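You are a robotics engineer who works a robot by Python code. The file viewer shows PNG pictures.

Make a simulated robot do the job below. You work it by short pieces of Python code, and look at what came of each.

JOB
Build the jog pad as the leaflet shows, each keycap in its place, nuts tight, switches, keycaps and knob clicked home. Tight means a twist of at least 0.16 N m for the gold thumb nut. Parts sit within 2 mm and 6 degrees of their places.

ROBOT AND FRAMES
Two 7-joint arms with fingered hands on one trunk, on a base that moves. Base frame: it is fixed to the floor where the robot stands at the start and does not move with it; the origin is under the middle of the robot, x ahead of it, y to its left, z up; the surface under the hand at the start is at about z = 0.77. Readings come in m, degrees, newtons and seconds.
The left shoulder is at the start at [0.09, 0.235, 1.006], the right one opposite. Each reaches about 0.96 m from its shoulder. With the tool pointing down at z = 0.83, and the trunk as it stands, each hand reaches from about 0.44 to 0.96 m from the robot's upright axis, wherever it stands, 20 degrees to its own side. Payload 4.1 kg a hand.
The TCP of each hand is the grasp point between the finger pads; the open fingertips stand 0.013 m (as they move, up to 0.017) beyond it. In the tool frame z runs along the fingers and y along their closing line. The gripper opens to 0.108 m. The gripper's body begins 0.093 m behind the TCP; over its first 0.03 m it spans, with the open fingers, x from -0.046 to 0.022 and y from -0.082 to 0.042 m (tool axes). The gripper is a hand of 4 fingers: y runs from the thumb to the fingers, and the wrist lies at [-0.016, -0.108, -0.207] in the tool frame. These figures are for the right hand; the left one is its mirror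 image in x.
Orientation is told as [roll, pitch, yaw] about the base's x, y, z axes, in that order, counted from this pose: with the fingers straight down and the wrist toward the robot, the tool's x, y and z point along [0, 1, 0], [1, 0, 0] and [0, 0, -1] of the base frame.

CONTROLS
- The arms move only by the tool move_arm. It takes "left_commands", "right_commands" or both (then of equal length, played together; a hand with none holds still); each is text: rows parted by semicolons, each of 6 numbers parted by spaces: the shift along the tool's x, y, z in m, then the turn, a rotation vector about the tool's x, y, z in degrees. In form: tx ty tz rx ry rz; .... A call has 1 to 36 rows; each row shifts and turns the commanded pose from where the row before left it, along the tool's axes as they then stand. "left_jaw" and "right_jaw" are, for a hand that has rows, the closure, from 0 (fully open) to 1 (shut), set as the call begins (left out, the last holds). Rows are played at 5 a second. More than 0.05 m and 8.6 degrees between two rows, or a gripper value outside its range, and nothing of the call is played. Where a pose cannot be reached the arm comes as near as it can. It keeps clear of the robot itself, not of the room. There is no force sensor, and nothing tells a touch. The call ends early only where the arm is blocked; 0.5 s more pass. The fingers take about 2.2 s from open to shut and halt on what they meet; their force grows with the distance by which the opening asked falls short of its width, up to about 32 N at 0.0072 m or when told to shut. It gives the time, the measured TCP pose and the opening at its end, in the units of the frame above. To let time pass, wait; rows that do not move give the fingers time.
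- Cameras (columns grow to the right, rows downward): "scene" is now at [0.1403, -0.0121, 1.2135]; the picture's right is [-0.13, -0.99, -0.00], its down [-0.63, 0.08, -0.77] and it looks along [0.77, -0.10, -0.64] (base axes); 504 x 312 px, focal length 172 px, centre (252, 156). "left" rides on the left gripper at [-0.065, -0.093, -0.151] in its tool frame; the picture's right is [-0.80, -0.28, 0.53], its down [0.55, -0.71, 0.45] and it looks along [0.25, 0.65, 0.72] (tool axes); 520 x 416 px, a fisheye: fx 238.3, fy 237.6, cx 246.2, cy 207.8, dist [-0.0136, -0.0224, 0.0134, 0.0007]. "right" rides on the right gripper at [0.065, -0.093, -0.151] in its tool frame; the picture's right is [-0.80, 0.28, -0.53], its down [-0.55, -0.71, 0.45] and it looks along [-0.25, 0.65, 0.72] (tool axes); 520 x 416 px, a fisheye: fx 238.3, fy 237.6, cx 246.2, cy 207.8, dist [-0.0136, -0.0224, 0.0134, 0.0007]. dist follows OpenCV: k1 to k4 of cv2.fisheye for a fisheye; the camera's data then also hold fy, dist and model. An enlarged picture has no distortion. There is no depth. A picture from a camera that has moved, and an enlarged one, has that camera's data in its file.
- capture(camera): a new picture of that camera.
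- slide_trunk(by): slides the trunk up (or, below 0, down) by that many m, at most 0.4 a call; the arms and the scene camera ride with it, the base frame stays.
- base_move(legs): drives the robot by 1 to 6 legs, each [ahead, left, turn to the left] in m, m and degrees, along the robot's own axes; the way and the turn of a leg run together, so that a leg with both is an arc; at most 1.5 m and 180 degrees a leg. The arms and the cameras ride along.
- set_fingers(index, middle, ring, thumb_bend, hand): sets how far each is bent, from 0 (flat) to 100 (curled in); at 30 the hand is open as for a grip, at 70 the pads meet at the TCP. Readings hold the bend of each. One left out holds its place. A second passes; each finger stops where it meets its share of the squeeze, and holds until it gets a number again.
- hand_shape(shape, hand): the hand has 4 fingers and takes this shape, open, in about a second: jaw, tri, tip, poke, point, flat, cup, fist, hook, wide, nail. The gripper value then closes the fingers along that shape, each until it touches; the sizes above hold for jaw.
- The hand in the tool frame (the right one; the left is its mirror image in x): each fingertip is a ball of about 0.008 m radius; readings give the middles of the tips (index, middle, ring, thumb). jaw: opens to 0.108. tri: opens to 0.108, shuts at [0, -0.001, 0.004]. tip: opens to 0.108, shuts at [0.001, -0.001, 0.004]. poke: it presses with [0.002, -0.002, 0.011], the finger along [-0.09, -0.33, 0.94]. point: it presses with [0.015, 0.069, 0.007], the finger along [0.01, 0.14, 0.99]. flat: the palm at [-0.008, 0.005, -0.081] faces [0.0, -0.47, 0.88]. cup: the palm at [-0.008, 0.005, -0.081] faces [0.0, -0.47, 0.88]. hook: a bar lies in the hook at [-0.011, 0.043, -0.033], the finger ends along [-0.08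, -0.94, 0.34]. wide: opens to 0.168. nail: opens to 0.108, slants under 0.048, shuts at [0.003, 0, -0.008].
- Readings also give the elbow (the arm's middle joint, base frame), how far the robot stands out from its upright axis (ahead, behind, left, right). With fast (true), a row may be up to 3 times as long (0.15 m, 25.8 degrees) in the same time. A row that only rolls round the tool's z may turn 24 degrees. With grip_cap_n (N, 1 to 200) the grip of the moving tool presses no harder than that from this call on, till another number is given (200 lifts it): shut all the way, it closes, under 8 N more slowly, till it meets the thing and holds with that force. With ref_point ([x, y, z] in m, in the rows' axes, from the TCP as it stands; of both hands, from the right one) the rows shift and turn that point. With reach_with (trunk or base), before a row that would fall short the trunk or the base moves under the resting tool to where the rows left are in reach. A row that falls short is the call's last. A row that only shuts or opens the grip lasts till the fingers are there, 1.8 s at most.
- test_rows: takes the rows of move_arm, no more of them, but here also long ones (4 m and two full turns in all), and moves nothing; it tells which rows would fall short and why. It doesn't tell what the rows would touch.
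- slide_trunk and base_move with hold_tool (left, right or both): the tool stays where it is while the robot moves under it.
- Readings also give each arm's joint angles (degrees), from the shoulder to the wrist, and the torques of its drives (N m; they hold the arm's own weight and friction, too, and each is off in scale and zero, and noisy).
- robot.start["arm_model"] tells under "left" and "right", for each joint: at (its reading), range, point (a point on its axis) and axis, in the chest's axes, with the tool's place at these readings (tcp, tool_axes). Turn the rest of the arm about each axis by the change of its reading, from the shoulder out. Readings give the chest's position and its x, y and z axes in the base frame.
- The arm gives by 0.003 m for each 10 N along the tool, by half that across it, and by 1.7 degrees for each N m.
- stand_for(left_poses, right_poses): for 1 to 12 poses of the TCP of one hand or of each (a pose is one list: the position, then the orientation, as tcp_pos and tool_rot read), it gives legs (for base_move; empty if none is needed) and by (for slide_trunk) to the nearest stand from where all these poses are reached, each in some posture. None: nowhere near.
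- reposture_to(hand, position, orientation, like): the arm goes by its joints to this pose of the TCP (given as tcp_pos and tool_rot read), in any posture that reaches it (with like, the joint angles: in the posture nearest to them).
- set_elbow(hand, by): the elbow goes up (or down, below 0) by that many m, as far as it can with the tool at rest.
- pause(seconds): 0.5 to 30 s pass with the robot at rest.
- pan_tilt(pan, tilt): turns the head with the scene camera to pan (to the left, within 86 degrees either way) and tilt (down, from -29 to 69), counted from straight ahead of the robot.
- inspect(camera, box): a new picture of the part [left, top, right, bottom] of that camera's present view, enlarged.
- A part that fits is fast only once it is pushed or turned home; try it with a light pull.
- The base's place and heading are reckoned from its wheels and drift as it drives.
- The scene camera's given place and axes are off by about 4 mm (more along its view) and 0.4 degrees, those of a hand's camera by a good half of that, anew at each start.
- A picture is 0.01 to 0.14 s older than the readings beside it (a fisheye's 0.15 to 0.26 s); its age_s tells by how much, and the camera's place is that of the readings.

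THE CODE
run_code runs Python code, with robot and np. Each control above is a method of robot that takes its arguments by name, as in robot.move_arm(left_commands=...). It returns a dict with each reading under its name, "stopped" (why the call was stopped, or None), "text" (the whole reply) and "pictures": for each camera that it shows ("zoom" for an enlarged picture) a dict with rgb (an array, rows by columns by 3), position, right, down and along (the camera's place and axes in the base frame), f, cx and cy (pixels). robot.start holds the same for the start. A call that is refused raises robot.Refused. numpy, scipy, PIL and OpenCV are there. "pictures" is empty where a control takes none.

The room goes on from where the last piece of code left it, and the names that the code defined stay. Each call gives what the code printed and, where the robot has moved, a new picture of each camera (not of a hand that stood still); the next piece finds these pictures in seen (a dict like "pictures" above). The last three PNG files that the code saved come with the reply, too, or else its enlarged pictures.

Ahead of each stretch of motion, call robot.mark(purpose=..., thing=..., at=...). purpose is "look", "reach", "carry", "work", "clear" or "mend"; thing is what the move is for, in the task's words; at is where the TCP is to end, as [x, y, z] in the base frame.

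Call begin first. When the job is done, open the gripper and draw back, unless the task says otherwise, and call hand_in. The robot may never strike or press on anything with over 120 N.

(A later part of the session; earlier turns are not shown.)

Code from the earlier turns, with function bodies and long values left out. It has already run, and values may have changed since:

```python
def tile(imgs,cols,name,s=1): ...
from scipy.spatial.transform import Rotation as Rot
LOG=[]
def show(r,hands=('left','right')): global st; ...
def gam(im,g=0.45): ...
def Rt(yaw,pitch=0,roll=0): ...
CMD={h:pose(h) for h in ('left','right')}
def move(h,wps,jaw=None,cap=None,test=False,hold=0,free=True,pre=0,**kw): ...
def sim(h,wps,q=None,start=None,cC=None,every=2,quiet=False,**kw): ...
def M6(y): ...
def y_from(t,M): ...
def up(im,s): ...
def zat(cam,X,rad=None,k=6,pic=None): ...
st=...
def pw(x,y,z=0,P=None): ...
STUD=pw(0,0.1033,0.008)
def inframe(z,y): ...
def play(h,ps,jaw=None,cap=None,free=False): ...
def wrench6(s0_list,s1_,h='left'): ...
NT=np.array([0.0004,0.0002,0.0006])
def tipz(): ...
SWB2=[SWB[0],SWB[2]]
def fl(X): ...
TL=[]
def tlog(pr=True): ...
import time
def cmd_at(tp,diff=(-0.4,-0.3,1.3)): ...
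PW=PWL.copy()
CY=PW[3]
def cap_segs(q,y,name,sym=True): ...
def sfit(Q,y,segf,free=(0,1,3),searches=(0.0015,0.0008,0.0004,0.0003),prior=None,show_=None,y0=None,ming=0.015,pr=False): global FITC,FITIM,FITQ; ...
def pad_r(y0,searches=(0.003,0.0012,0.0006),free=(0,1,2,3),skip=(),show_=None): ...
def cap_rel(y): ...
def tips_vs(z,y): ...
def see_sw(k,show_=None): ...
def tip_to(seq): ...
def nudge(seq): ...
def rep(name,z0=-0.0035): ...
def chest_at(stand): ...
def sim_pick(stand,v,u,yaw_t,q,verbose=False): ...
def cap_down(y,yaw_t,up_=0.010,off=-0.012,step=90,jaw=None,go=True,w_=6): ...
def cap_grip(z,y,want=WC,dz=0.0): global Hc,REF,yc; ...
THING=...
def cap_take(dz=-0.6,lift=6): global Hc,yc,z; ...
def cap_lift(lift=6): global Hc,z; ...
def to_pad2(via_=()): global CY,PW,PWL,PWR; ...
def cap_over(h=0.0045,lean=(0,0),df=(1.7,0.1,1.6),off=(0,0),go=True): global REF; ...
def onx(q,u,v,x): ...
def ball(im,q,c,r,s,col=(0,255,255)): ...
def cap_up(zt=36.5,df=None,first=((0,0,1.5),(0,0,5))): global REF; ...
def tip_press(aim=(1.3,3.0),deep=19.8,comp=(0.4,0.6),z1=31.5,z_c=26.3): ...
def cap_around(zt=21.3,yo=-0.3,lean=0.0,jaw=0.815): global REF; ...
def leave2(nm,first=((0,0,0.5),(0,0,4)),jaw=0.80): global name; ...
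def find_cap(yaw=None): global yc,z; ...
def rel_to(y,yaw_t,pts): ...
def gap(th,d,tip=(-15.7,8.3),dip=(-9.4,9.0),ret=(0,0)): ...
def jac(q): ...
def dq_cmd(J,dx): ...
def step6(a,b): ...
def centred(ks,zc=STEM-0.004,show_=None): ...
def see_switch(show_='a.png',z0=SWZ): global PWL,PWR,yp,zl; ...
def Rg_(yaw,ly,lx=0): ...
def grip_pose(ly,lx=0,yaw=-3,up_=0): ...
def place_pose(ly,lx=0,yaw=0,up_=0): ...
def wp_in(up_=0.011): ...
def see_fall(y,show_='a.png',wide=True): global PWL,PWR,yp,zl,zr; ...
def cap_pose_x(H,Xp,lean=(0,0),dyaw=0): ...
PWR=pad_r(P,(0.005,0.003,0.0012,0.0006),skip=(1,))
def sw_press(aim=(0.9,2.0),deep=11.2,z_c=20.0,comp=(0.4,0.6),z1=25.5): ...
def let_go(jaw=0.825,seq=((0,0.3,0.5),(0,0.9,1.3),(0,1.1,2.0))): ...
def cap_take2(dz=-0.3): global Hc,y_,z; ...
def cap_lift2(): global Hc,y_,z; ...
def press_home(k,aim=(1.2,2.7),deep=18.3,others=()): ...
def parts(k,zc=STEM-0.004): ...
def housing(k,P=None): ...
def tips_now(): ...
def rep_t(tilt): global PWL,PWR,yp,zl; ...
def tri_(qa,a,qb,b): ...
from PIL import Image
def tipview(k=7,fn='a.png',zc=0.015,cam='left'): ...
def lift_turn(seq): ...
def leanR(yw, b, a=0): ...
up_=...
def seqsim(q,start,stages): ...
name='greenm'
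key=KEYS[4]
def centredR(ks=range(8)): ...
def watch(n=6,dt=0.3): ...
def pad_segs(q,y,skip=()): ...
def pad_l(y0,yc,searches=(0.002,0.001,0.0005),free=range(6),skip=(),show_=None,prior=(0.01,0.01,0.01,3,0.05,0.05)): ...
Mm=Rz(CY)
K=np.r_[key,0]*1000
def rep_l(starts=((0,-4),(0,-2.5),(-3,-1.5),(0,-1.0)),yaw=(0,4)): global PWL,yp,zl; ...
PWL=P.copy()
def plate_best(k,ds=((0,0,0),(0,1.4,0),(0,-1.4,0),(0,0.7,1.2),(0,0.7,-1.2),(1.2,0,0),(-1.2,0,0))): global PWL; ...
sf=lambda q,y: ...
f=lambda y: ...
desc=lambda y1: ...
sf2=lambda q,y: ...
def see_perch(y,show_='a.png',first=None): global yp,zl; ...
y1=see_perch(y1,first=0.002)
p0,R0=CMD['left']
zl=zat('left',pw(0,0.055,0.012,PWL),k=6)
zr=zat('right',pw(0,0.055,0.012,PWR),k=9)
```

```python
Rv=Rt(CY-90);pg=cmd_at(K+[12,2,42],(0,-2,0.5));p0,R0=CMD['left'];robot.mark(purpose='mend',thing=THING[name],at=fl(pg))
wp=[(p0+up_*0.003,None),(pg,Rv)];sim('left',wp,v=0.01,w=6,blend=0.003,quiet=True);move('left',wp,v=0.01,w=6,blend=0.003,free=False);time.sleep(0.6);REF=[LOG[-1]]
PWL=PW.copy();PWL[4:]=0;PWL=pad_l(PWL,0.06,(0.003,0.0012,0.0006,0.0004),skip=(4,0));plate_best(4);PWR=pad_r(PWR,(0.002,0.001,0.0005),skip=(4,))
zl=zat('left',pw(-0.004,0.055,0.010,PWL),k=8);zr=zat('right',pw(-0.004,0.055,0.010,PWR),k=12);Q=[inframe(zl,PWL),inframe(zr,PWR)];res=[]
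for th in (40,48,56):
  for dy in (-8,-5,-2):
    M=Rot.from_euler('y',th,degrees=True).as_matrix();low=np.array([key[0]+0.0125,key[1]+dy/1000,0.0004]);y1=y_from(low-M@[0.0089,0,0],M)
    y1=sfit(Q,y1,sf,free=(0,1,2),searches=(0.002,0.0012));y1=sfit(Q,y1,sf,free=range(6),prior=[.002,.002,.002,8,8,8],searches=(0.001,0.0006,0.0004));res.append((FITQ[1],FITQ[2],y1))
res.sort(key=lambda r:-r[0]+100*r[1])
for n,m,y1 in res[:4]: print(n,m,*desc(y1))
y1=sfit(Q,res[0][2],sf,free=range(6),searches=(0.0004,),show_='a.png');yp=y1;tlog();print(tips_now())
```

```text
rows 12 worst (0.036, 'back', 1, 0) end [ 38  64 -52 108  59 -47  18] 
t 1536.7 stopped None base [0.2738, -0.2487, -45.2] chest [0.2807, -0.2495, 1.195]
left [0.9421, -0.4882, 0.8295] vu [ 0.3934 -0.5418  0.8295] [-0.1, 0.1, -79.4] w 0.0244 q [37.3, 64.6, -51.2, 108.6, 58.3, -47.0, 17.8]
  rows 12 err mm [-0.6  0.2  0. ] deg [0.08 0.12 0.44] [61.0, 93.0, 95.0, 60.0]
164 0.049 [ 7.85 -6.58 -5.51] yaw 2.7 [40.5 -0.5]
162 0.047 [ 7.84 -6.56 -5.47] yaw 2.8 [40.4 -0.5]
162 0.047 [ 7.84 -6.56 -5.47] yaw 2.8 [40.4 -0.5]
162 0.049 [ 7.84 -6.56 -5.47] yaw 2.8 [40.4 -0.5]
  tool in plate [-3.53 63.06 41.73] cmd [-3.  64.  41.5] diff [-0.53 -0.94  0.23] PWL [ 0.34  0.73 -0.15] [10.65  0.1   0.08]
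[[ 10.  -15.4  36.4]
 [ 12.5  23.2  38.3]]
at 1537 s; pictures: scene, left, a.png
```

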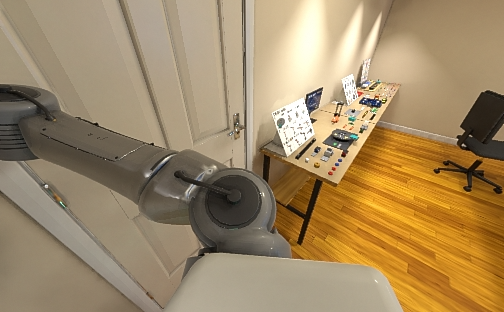

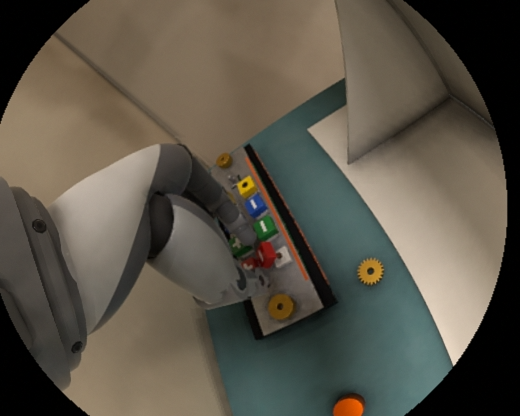

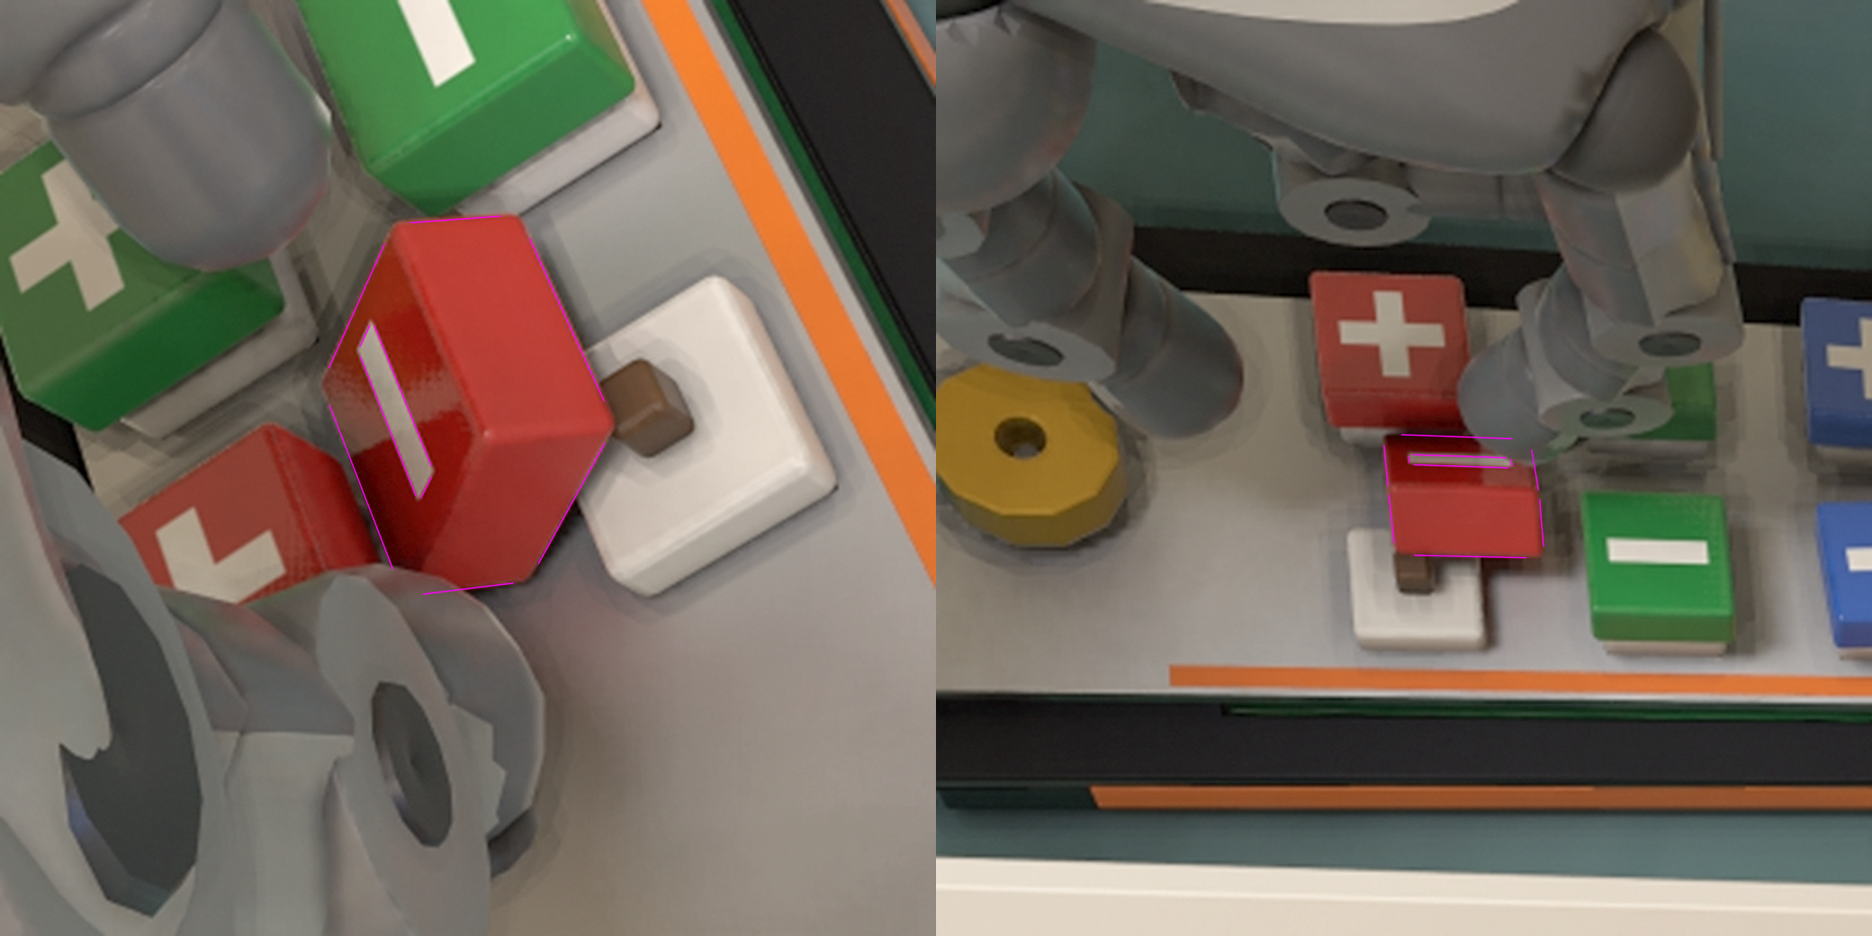

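```python
print(STUD,NT if 'NT' in globals() else None)
def see_tilt(y,show_='a.png',first=0.0015,dys=(0,)):
    global PWL,PWR,zl,zr,yp
    plate_best(4,ds=((0,0,0),(0,1.4,0),(0,-1.4,0)));PWR=pad_r(PWR,(0.002,0.001,0.0005),skip=(4,));c=y[:3]+M6(y)@[0,0,0.005]+[0,np.mean(dys)/1000,0]
    zl=zat('left',pw(*c,PWL),k=8);zr=zat('right',pw(*c,PWR),k=12);Q=[inframe(zl,PWL),inframe(zr,PWR)];sf=lambda q,y:cap_segs(q,y,name);best=None
    for dy in dys:
        y2=y.copy();y2[1]+=dy/1000;y2=sfit(Q,y2,sf,free=(0,1,2),searches=(first,0.001));y2=sfit(Q,y2,sf,free=range(6),prior=[.002,.002,.002,8,8,8],searches=(0.001,0.0006,0.0004))
        if best is None or FITQ[1]>best[0]: best=(FITQ[1],y2)
    yp=sfit(Q,best[1],sf,free=range(6),searches=(0.0004,),show_=show_);M=M6(yp)
    print('  cap',*desc(yp),FITQ,'centre',np.round((yp[:3]+M@[0,0,0.005]-[*key,0])*1000,1),'ridge',np.round((yp[:3]+M@[-0.008,0,0.009]-[*key,0])*1000,1));tlog();t=tipz()
    print('  tips',np.round(tips_now(),1).tolist(),'in cap',np.round((t-yp[:3]*1000)@M,1).tolist(),'F',np.round(wrench6(REF,st)[0][:3],1));return yp
robot.mark(purpose='mend',thing=THING[name],at=fl(pw(key[0]+0.009,key[1]+0.013,0.032)))
tip_to([(9.8,-12.5,35.2),(9.4,-8.5,32.8),(9.1,-6.3,30.2),(9.0,-6.0,28.6)]);time.sleep(0.5);REF=[LOG[-1]];y1=see_tilt(y1)
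```

```text
[ 0.9408 -0.4503  0.7952] [0.0004 0.0002 0.0006]
t 1537.8 stopped None base [0.2738, -0.2487, -45.2] chest [0.2807, -0.2494, 1.195]
left [0.9401, -0.4799, 0.8219] vu [ 0.3925 -0.5334  0.8219] [-0.1, 0.1, -79.4] w 0.0244 q [35.7, 65.2, -51.2, 109.3, 57.4, -46.0, 17.9]
  rows 4 err mm [ 0.1 -0.6  0.2] deg [0.08 0.12 0.44] [61.0, 93.0, 95.0, 60.0]
  cap [ 7.94 -6.62 -5.56] yaw 3.4 [39.5 -0.7] (118, 105, 0.025) centre [11.1 -6.7 10. ] ridge [ 7.5 -7.1 18.2]
  tool in plate [-4.47 72.5  34.74] cmd [-4.  73.4 33.7] diff [-0.47 -0.9   1.04] PWL [-1.18  0.23 -0.23] [10.23  0.23 -0.18]
  tips [[9.3, -6.0, 29.4], [11.4, 32.6, 31.4]] in cap [[-13.7, 1.5, 18.8], [-11.6, 40.1, 21.2]] F [0. 0. 0.]
at 1538 s; pictures: scene, left, a.png
```

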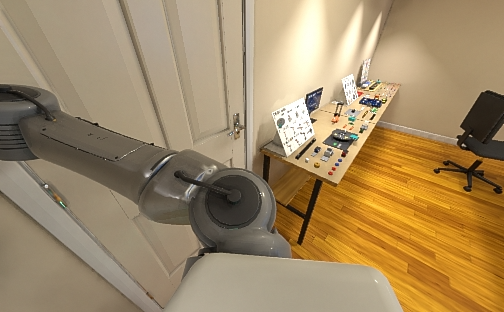

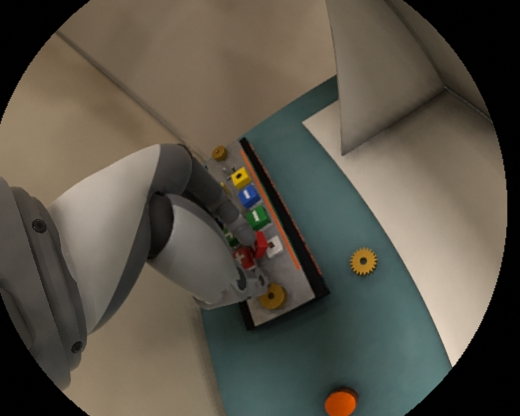

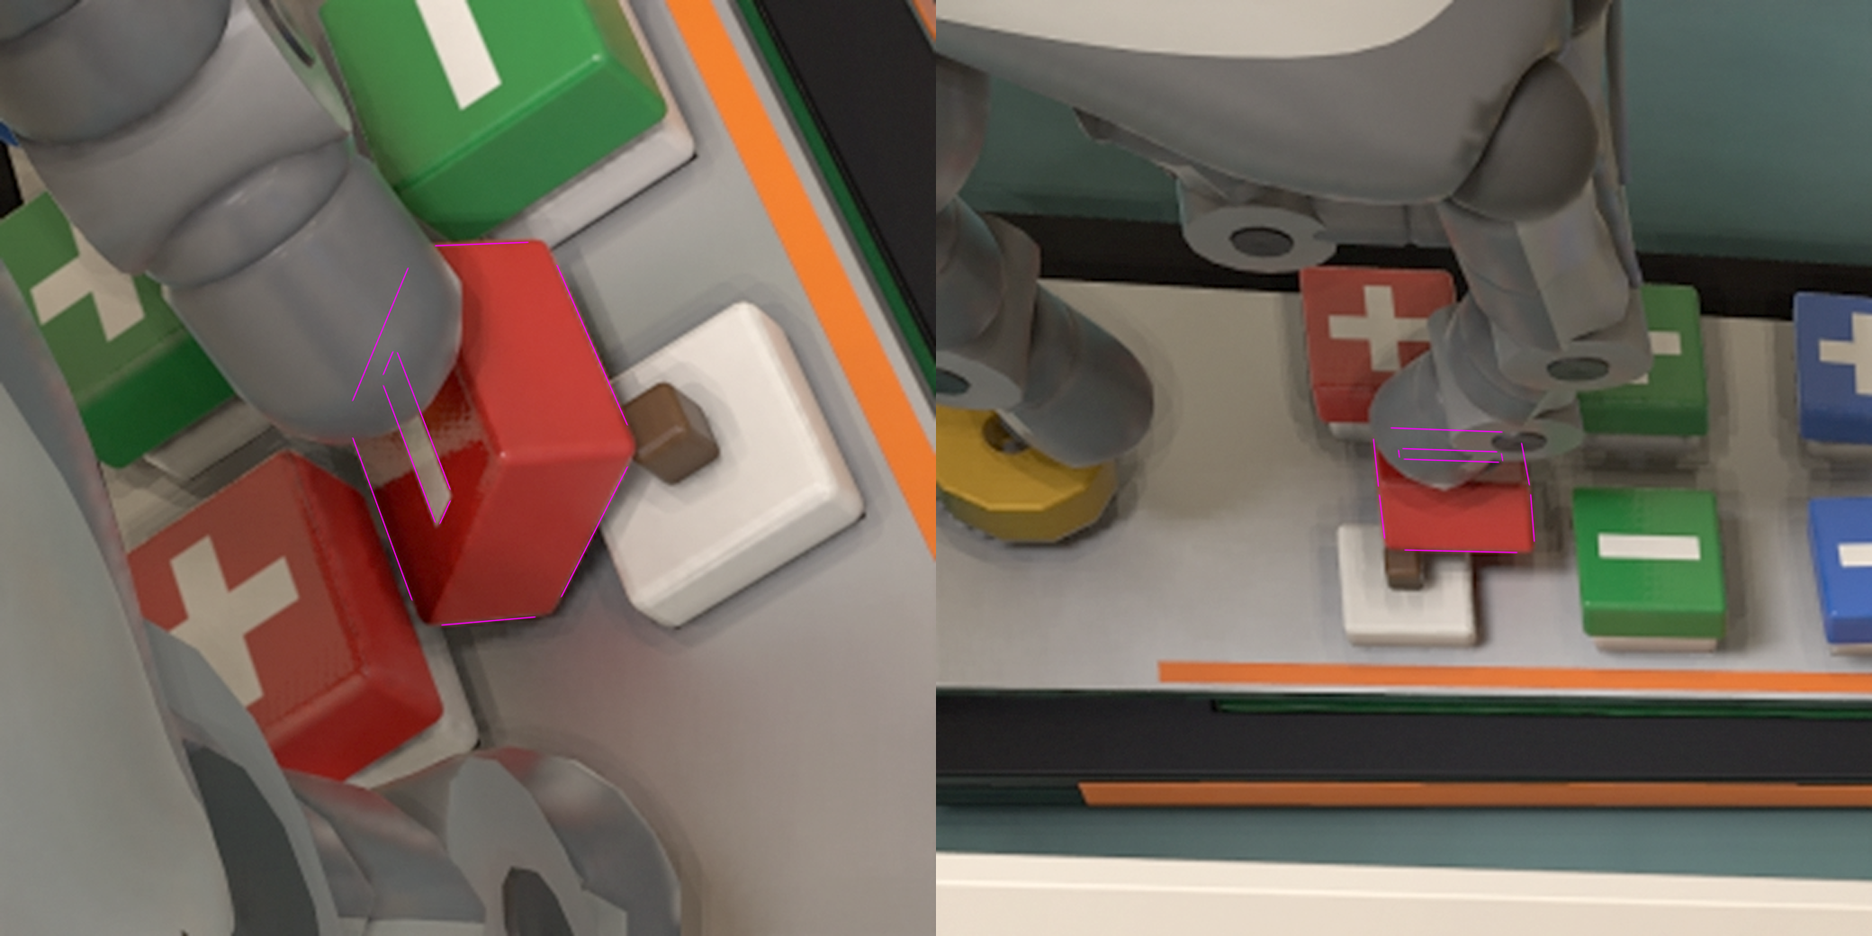

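```python
nudge([(0,0,-1.5),(0,0.2,-2.6),(0,1.2,-2.9),(0,2.8,-2.9),(0,4.0,-2.9)]);time.sleep(0.4);y1=see_tilt(y1,dys=(0,2,4))
```

```text
t 1539.2 stopped None base [0.2738, -0.2487, -45.2] chest [0.2808, -0.2494, 1.195]
left [0.939, -0.4762, 0.8168] vu [ 0.3919 -0.5295  0.8168] [-0.1, 0.1, -79.4] w 0.0278 q [35.1, 65.5, -51.1, 109.3, 57.3, -45.5, 17.7]
  rows 5 err mm [-0.3 -0.8 -2. ] deg [0.08 0.12 0.44] [61.0, 93.0, 95.0, 60.0]
  cap [ 8.3  -6.1  -5.97] yaw 3.1 [38.  -1.2] (108, 95, 0.052) centre [11.4 -6.2  9.7] ridge [ 7.5 -6.6 17.7]
  tool in plate [-4.33 77.04 32.92] cmd [-4.  77.4 30.8] diff [-0.33 -0.36  2.12] PWL [-0.38  0.13 -3.06] [10.14  0.51 -0.33]
  tips [[11.1, -1.5, 27.8], [11.6, 37.2, 29.7]] in cap [[-11.2, 5.5, 19.0], [-10.3, 44.2, 20.0]] F [0.4 0.4 0.6]
at 1539 s; pictures: scene, left, a.png
```

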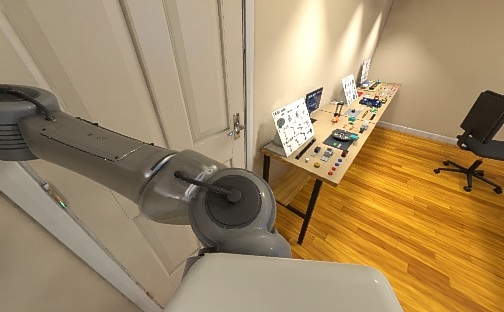

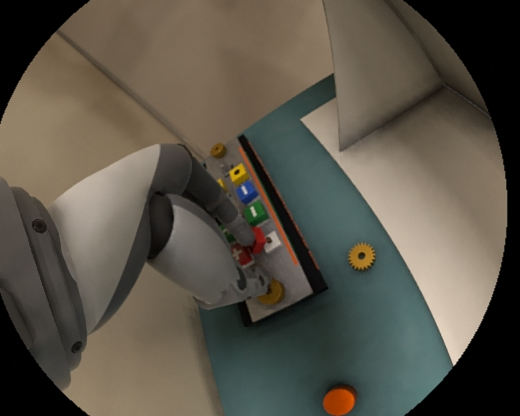

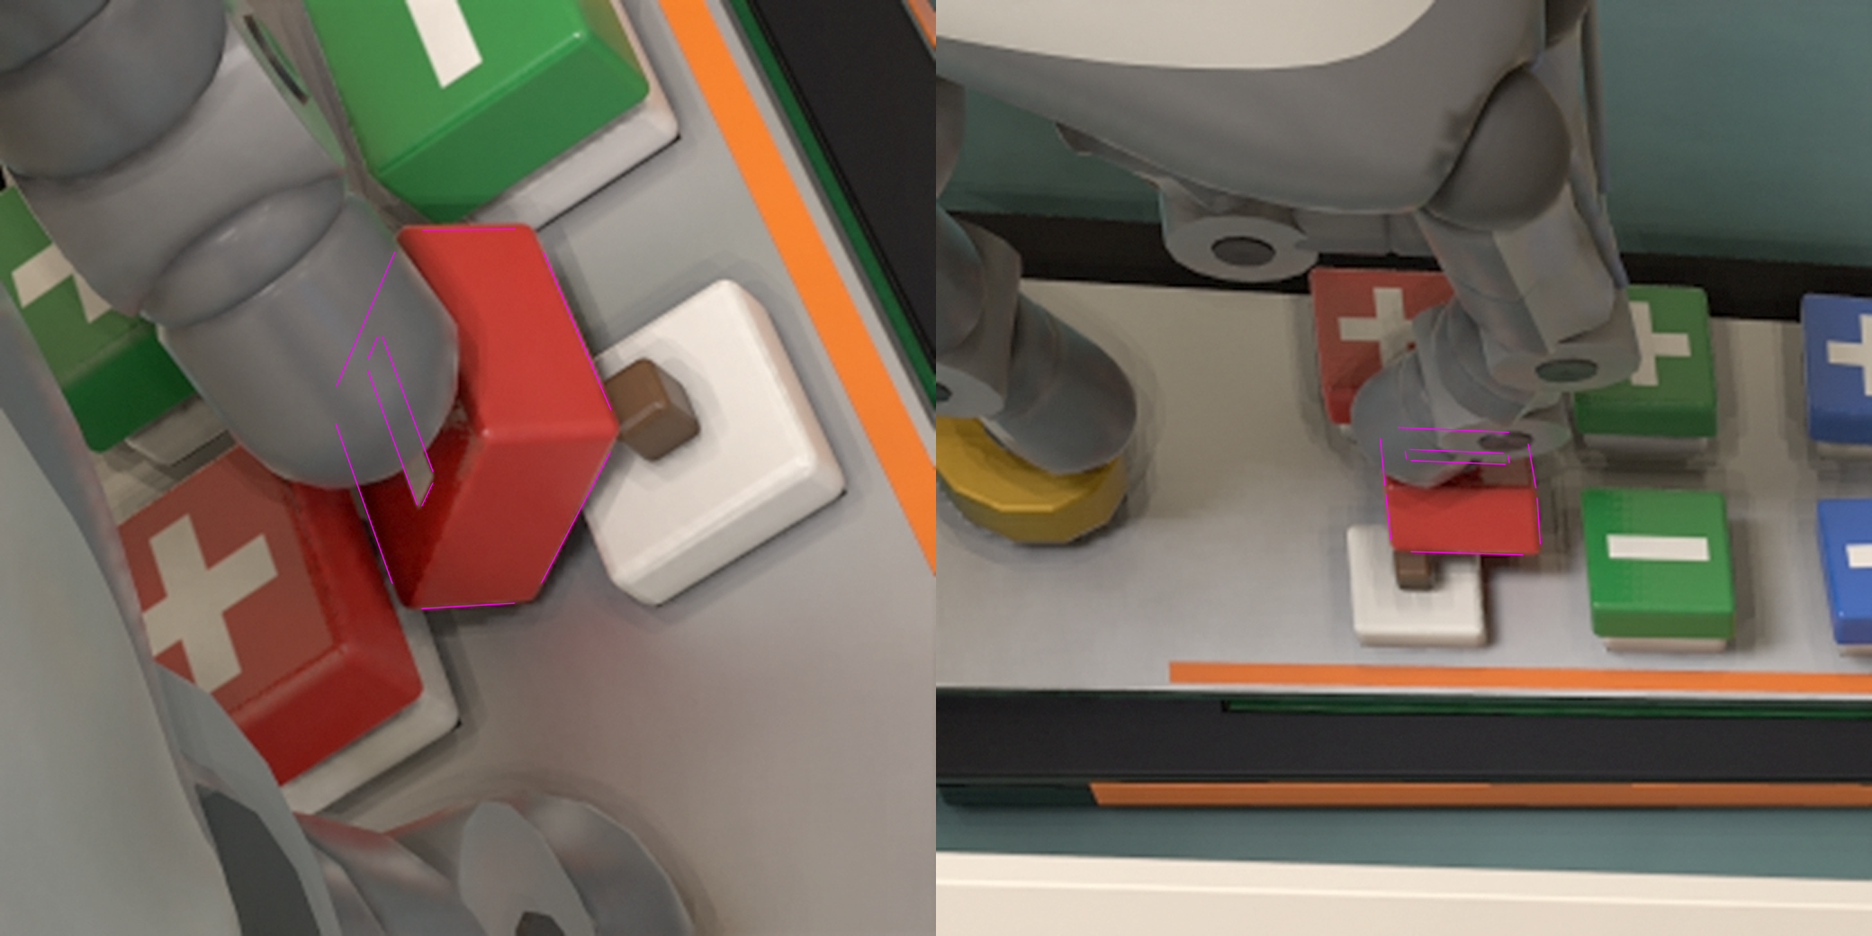

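```python
nudge([(-0.3,-3,0),(-0.8,-5.5,-0.5),(-0.9,-5.7,-1.7),(-0.9,-5.3,-2.1),(-0.9,-4.0,-2.1),(-0.9,-2.5,-2.1),(-0.9,-1.5,-2.1)]);time.sleep(0.4);y1=see_tilt(y1,dys=(0,2,4))
```

```text
t 1541.2 stopped None base [0.2738, -0.2487, -45.2] chest [0.2806, -0.2496, 1.195]
left [0.9391, -0.4777, 0.8182] vu [ 0.3918 -0.531   0.8182] [-0.1, 0.0, -79.4] w 0.0254 q [35.2, 65.1, -51.1, 109.2, 56.9, -45.6, 17.9]
  rows 7 err mm [ 0.4 -0.7  1.5] deg [-0.02  0.1   0.44] [59.0, 93.0, 95.0, 60.0]
  cap [ 7.81 -5.4  -5.09] yaw 1.9 [ 25.2 -18. ] (108, 85, 0.044) centre [ 9.9 -6.9 10.9] ridge [ 4.5 -8.4 17.8]
  tool in plate [-5.16 74.87 32.26] cmd [-4.9 75.9 28.7] diff [-0.26 -1.03  3.56] PWL [-0.42 -0.45 -2.41] [10.19  0.51 -0.5 ]
  tips [[10.6, -6.1, 26.8], [10.7, 35.0, 29.0]] in cap [[-6.4, 5.5, 18.6], [-6.0, 45.2, 7.8]] F [-0.5 -1.9  1.4]
at 1541 s; pictures: scene, a.png
```

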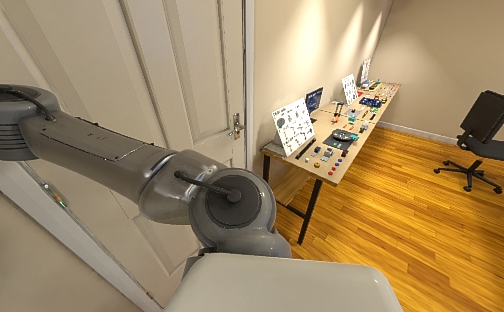

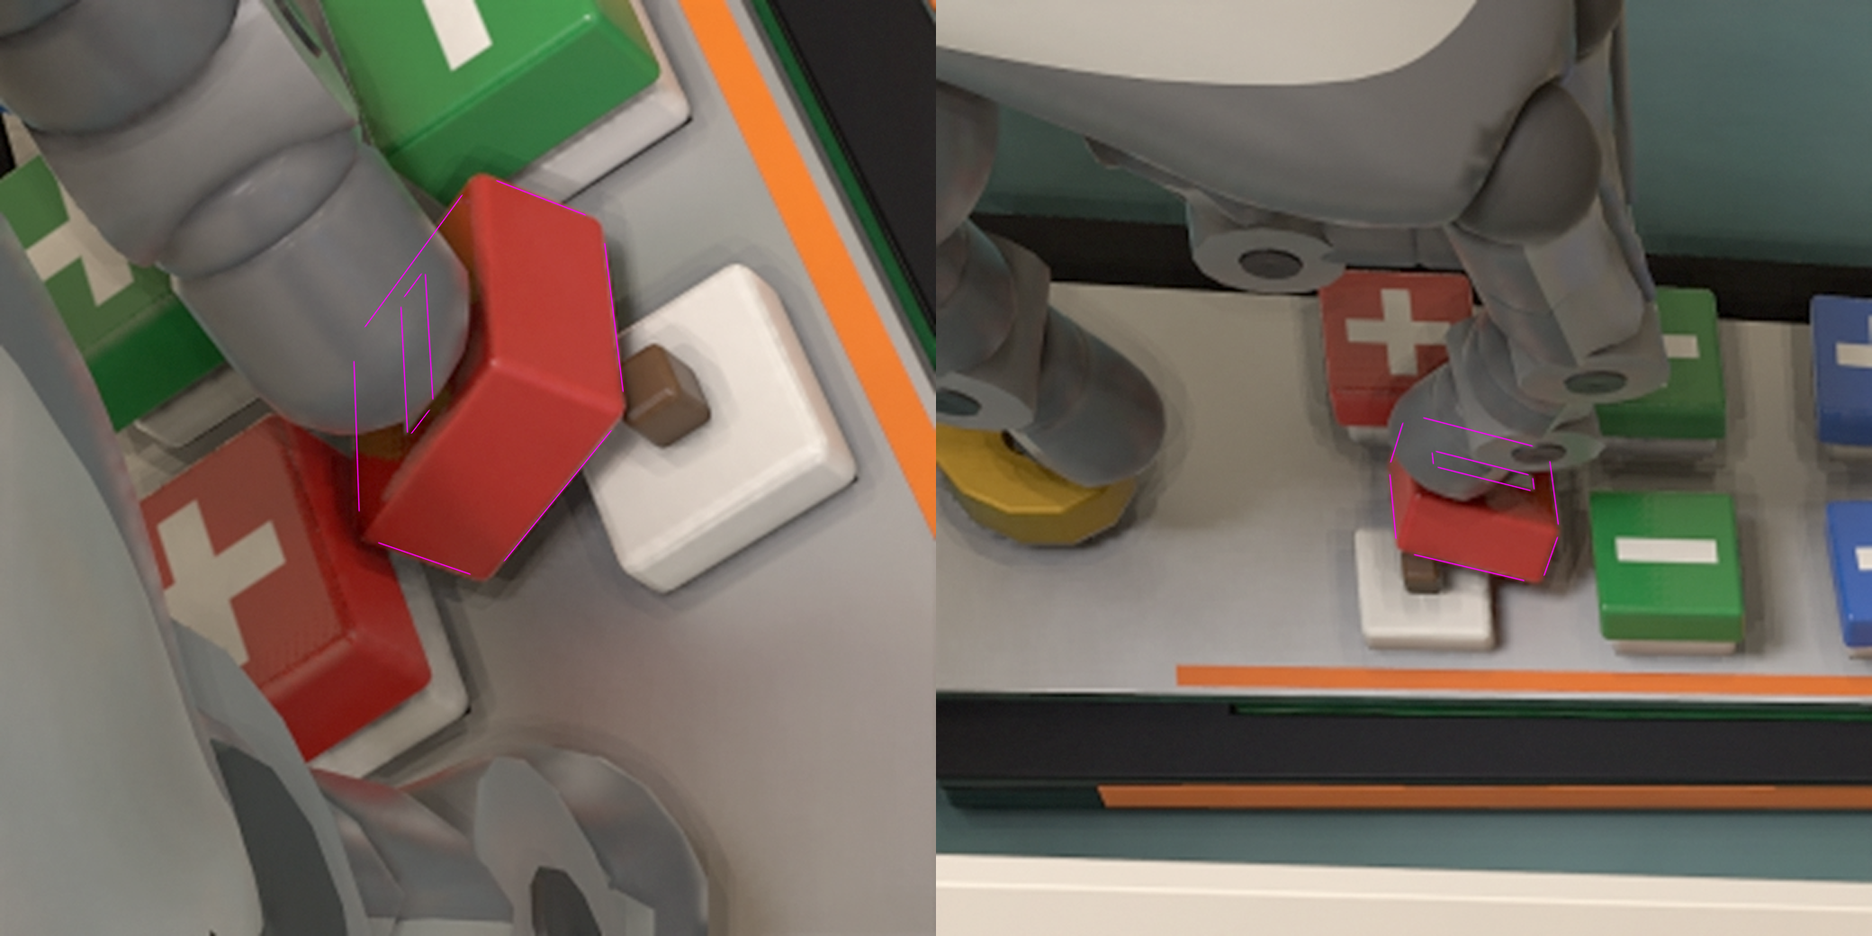

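```python
nudge([(0,-1.2,0.8),(-0.3,-2.2,2.2),(-0.8,-3.0,4.0),(-1.2,-4.5,5.0)]);time.sleep(0.5);yA=y1.copy();y1=see_tilt(TL[-3]['yp'].copy(),dys=(0,1.5))
```

```text
t 1542.6 stopped None base [0.2738, -0.2487, -45.2] chest [0.2807, -0.2496, 1.195]
left [0.9375, -0.4836, 0.8204] vu [ 0.3895 -0.5367  0.8204] [-0.1, 0.1, -79.4] w 0.0253 q [35.9, 64.8, -51.1, 109.3, 57.1, -46.4, 18.2]
  rows 4 err mm [-0.8 -2.  -1.3] deg [0.08 0.12 0.44] [62.0, 93.0, 95.0, 60.0]
  cap [ 7.76 -5.59 -4.83] yaw 2.2 [ 23.9 -19.6] (115, 107, 0.022) centre [ 9.8 -7.3 11.1] ridge [ 4.1 -8.9 17.9]
  tool in plate [-6.02 70.1  34.12] cmd [-6.1 71.4 33.7] diff [ 0.08 -1.3   0.42] PWL [-0.98  1.51 -0.87] [10.15  0.2  -0.08]
  tips [[8.9, -7.5, 30.4], [9.9, 30.2, 30.8]] in cap [[-8.9, 5.8, 21.1], [-6.8, 41.6, 9.2]] F [ 0.3 -0.3 -1.2]
at 1543 s; pictures: scene, left, a.png
```

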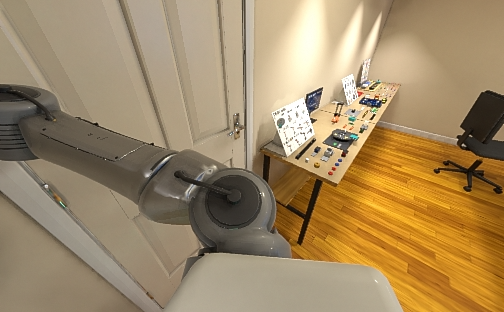

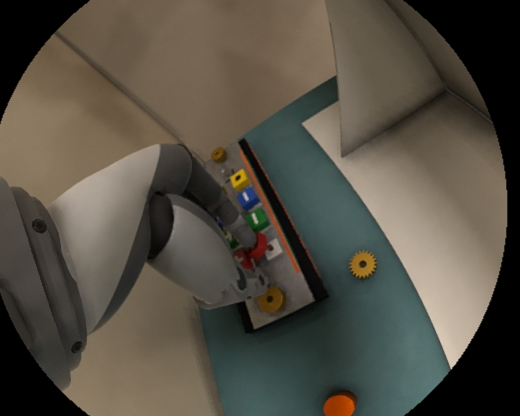

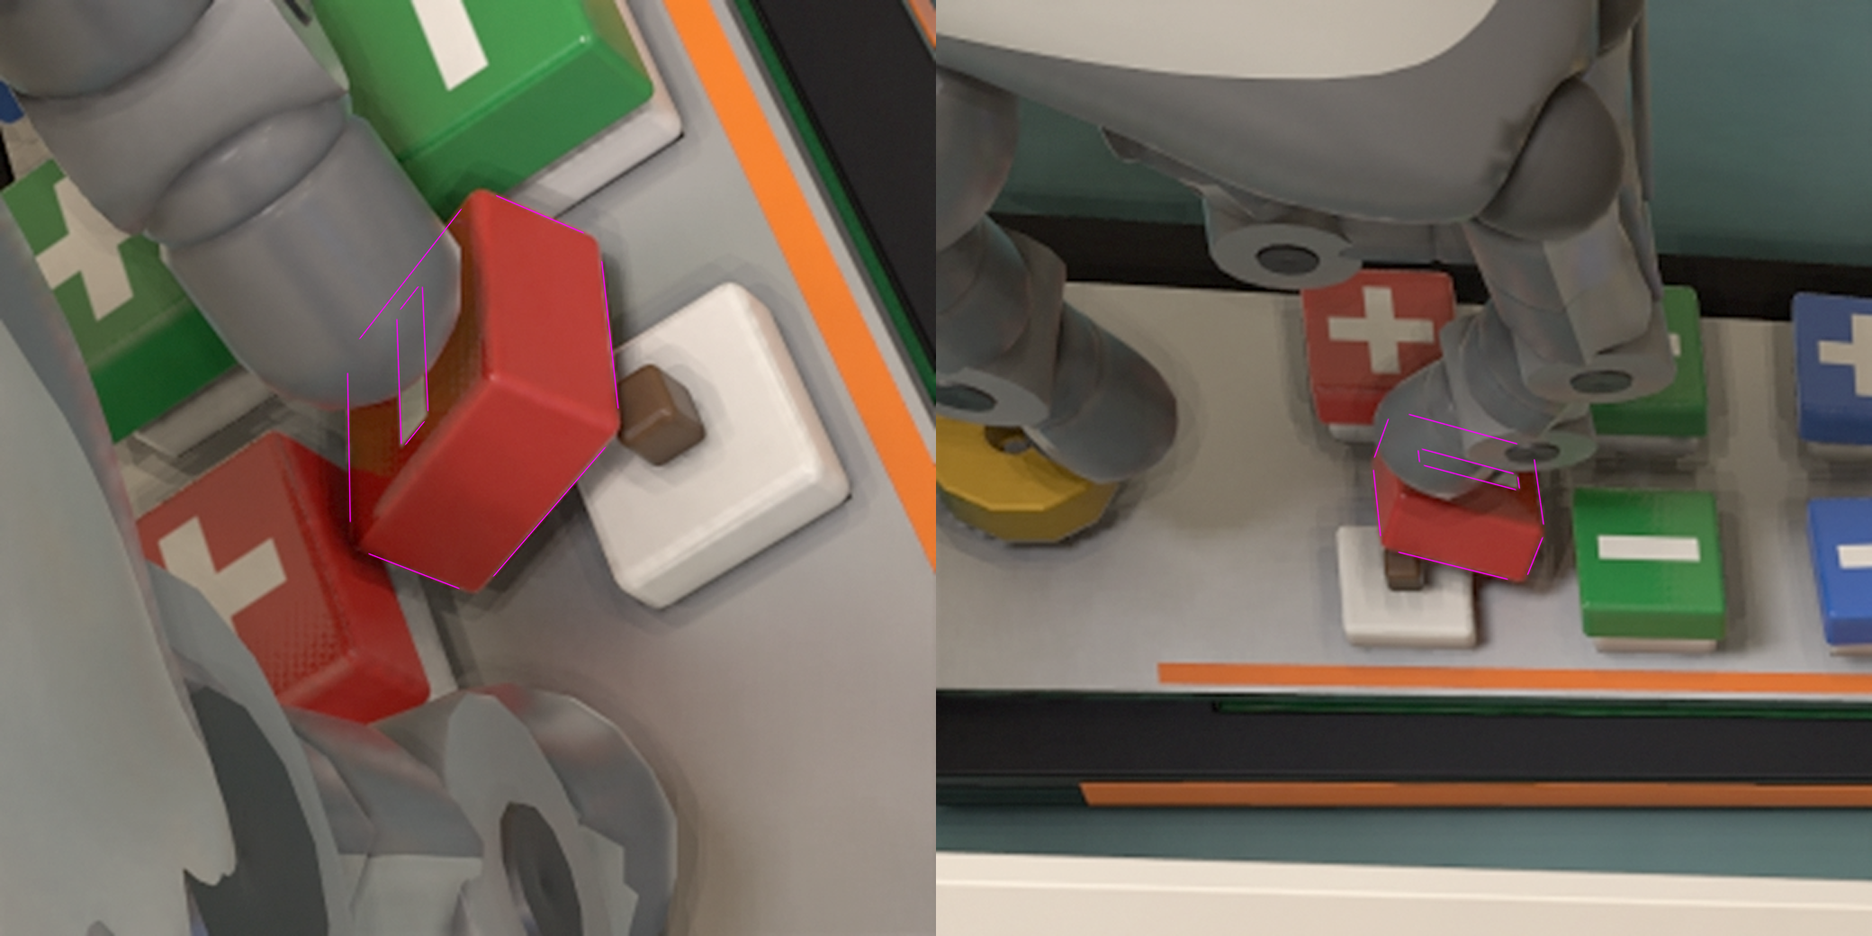

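```python
def corners(y):
    M=M6(y)
    for c in (0.0009,0.009):
        for a in (-0.008,0.008):
            print('top' if c>0.005 else 'bot','x%+d'%np.sign(a),[np.round((y[:3]+M@[a,b,c]-[*key,0])*1000,1).tolist() for b in (-0.008,0.008)])
corners(y1);M=M6(y1)
for nm,P_ in (('housing corner',(0.0069,-0.0069,0.0049)),('housing +y corner',(0.0069,0.0069,0.0049)),('stem corner',(0.0016,-0.0016,0.0113)),('redp low corner -y',(0.022,-0.008,0.0086)),('redp top corner -y',(0.022,-0.008,0.0168)),('redp low mid',(0.022,0,0.0086))):
    print(nm,np.round((np.r_[key,0]+P_-y1[:3])@M*1000,1))
print(np.round(M,2));print(SWB2)
# the nut
zr_=zat('right',pw(0,0.1,0.005,PWR),k=12);qr=inframe(zr_,PWR);Image.fromarray(up(gam(zr_['rgb'],0.7),2)).save('b.png')
```

```text
bot x-1 [[-0.0, -13.7, 8.4], [1.7, 1.4, 13.5]]
bot x+1 [[14.5, -13.1, 1.7], [16.3, 1.9, 6.8]]
top x-1 [[3.3, -16.4, 15.3], [5.0, -1.4, 20.4]]
top x+1 [[17.8, -15.9, 8.6], [19.5, -0.8, 13.7]]
housing corner [-0.  -2.  -1.6]
housing +y corner [ 0.5 11.  -6.2]
stem corner [-7.3  4.5 -0.1]
redp low corner -y [12.1 -0.2  8. ]
redp top corner -y [ 8.7  2.5 15. ]
redp low mid [12.4  7.4  5.4]
[[ 0.91  0.11  0.4 ]
 [ 0.04  0.94 -0.33]
 [-0.42  0.32  0.85]]
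[(array([[ 0.0069,  0.0069,  0.0008],
       [-0.0069,  0.0069,  0.0008],
       [-0.0069, -0.0069,  0.0008],
       [ 0.0069, -0.0069,  0.0008],
       [ 0.0069,  0.0069,  0.0049],
       [-0.0069,  0.0069,  0.0049],
       [-0.0069, -0.0069,  0.0049],
       [ 0.0069, -0.0069,  0.0049]]), np.float64(0.0008), -1), (array([[ 0.0017,  0.0017,  0.0063],
       [-0.0017,  0.0017,  0.0063],
       [-0.0017, -0.0017,  0.0063],
       [ 0.0017, -0.0017,  0.0063],
       [ 0.0017,  0.0017,  0.0108],
       [-0.0017,  0.0017,  0.0108],
       [-0.0017, -0.0017,  0.0108],
       [ 0.0017, -0.0017,  0.0108]]), 0.0004, 1)]
at 1543 s; pictures: b.png
```

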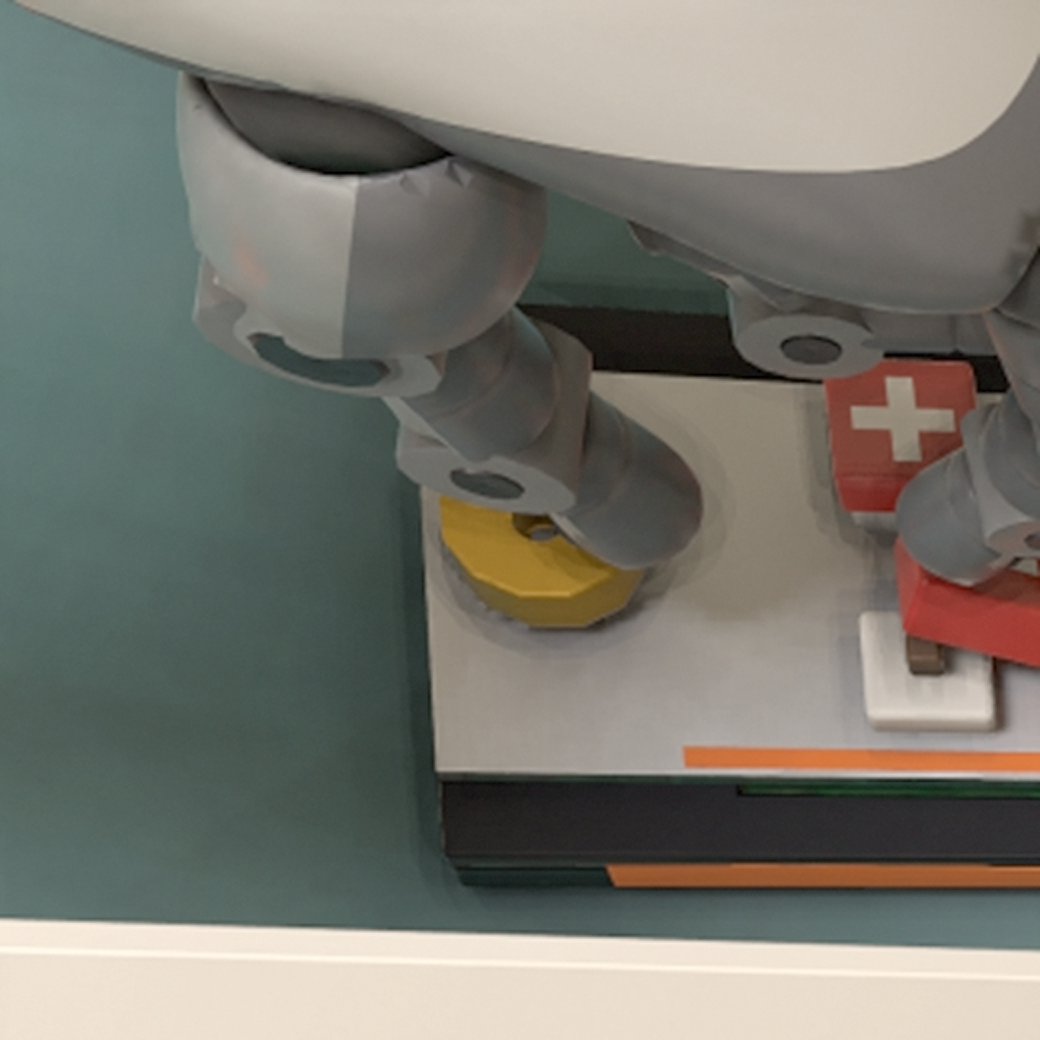

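```python
REF=[LOG[-1]];tip_to([(9.2,-11,29.2),(9.5,-13.5,27.2),(9.8,-12.6,25.4),(10.8,-10.3,24.5),(12.2,-7.8,24.4),(13.1,-5.0,24.4),(13.4,-2.5,24.4),(13.4,-1.5,24.4)]);time.sleep(0.4)
def see_any(cands,dys=(0,2,4,6,8)):
    global PWL,PWR,zl,zr,yp
    plate_best(4,ds=((0,0,0),(0,1.4,0),(0,-1.4,0)));PWR=pad_r(PWR,(0.002,0.001,0.0005),skip=(4,));y=cands[0];c=y[:3]+M6(y)@[0,0,0.005]+[0,np.mean(dys)/1000,0]
    zl=zat('left',pw(*c,PWL),k=8);zr=zat('right',pw(*c,PWR),k=12);Q=[inframe(zl,PWL),inframe(zr,PWR)];sf=lambda q,y:cap_segs(q,y,name);best=None
    for y in cands:
      for dy in dys:
        y2=y.copy();y2[1]+=dy/1000;y2=sfit(Q,y2,sf,free=(0,1,2),searches=(0.0015,));y2=sfit(Q,y2,sf,free=range(6),prior=[.002,.002,.002,8,8,8],searches=(0.0012,0.0008,0.0005,0.0004))
        if best is None or FITQ[1]>best[0]: best=(FITQ[1],y2)
    yp=sfit(Q,best[1],sf,free=range(6),searches=(0.0004,),show_='a.png');M=M6(yp)
    print('  cap',*desc(yp),FITQ,'centre',np.round((yp[:3]+M@[0,0,0.005]-[*key,0])*1000,1),'ridge',np.round((yp[:3]+M@[-0.008,0,0.009]-[*key,0])*1000,1));tlog();t=tipz()
    print('  tips',np.round(tips_now(),1).tolist(),'in cap',np.round((t-yp[:3]*1000)@M,1).tolist(),'F',np.round(wrench6(REF,st)[0][:3],1));return yp
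Y40=y_from(np.array([key[0]+0.00785,key[1]-0.00656,0.0062]),Rot.from_euler('y',40,degrees=True).as_matrix());Y24=y1.copy()
y1=see_any([Y40,Y24])
```

```text
t 1544.6 stopped None base [0.2738, -0.2487, -45.2] chest [0.2807, -0.2494, 1.195]
left [0.9418, -0.4765, 0.816] vu [ 0.3947 -0.5302  0.816 ] [0.0, 0.0, -79.4] w 0.027 q [35.0, 65.4, -51.0, 109.0, 57.3, -45.3, 17.4]
  rows 8 err mm [ 0.1 -1.6  0.3] deg [-0.    0.    0.44] [61.0, 93.0, 95.0, 60.0]
  cap [ 7.42 -5.42 -5.45] yaw 6.3 [37.8 -2.6] (125, 108, 0.047) centre [10.5 -5.6 10.2] ridge [ 6.6 -6.5 18.2]
  tool in plate [-1.44 75.97 29.32] cmd [-1.6 77.4 27.7] diff [ 0.16 -1.43  1.62] PWL [-0.48  1.24 -1.36] [10.28  0.06 -0.05]
  tips [[13.9, -2.9, 25.4], [14.4, 36.1, 26.0]] in cap [[-6.3, 3.9, 19.0], [-2.9, 42.8, 18.0]] F [-0.8  0.1  2.1]
at 1545 s; pictures: scene, left, a.png
```

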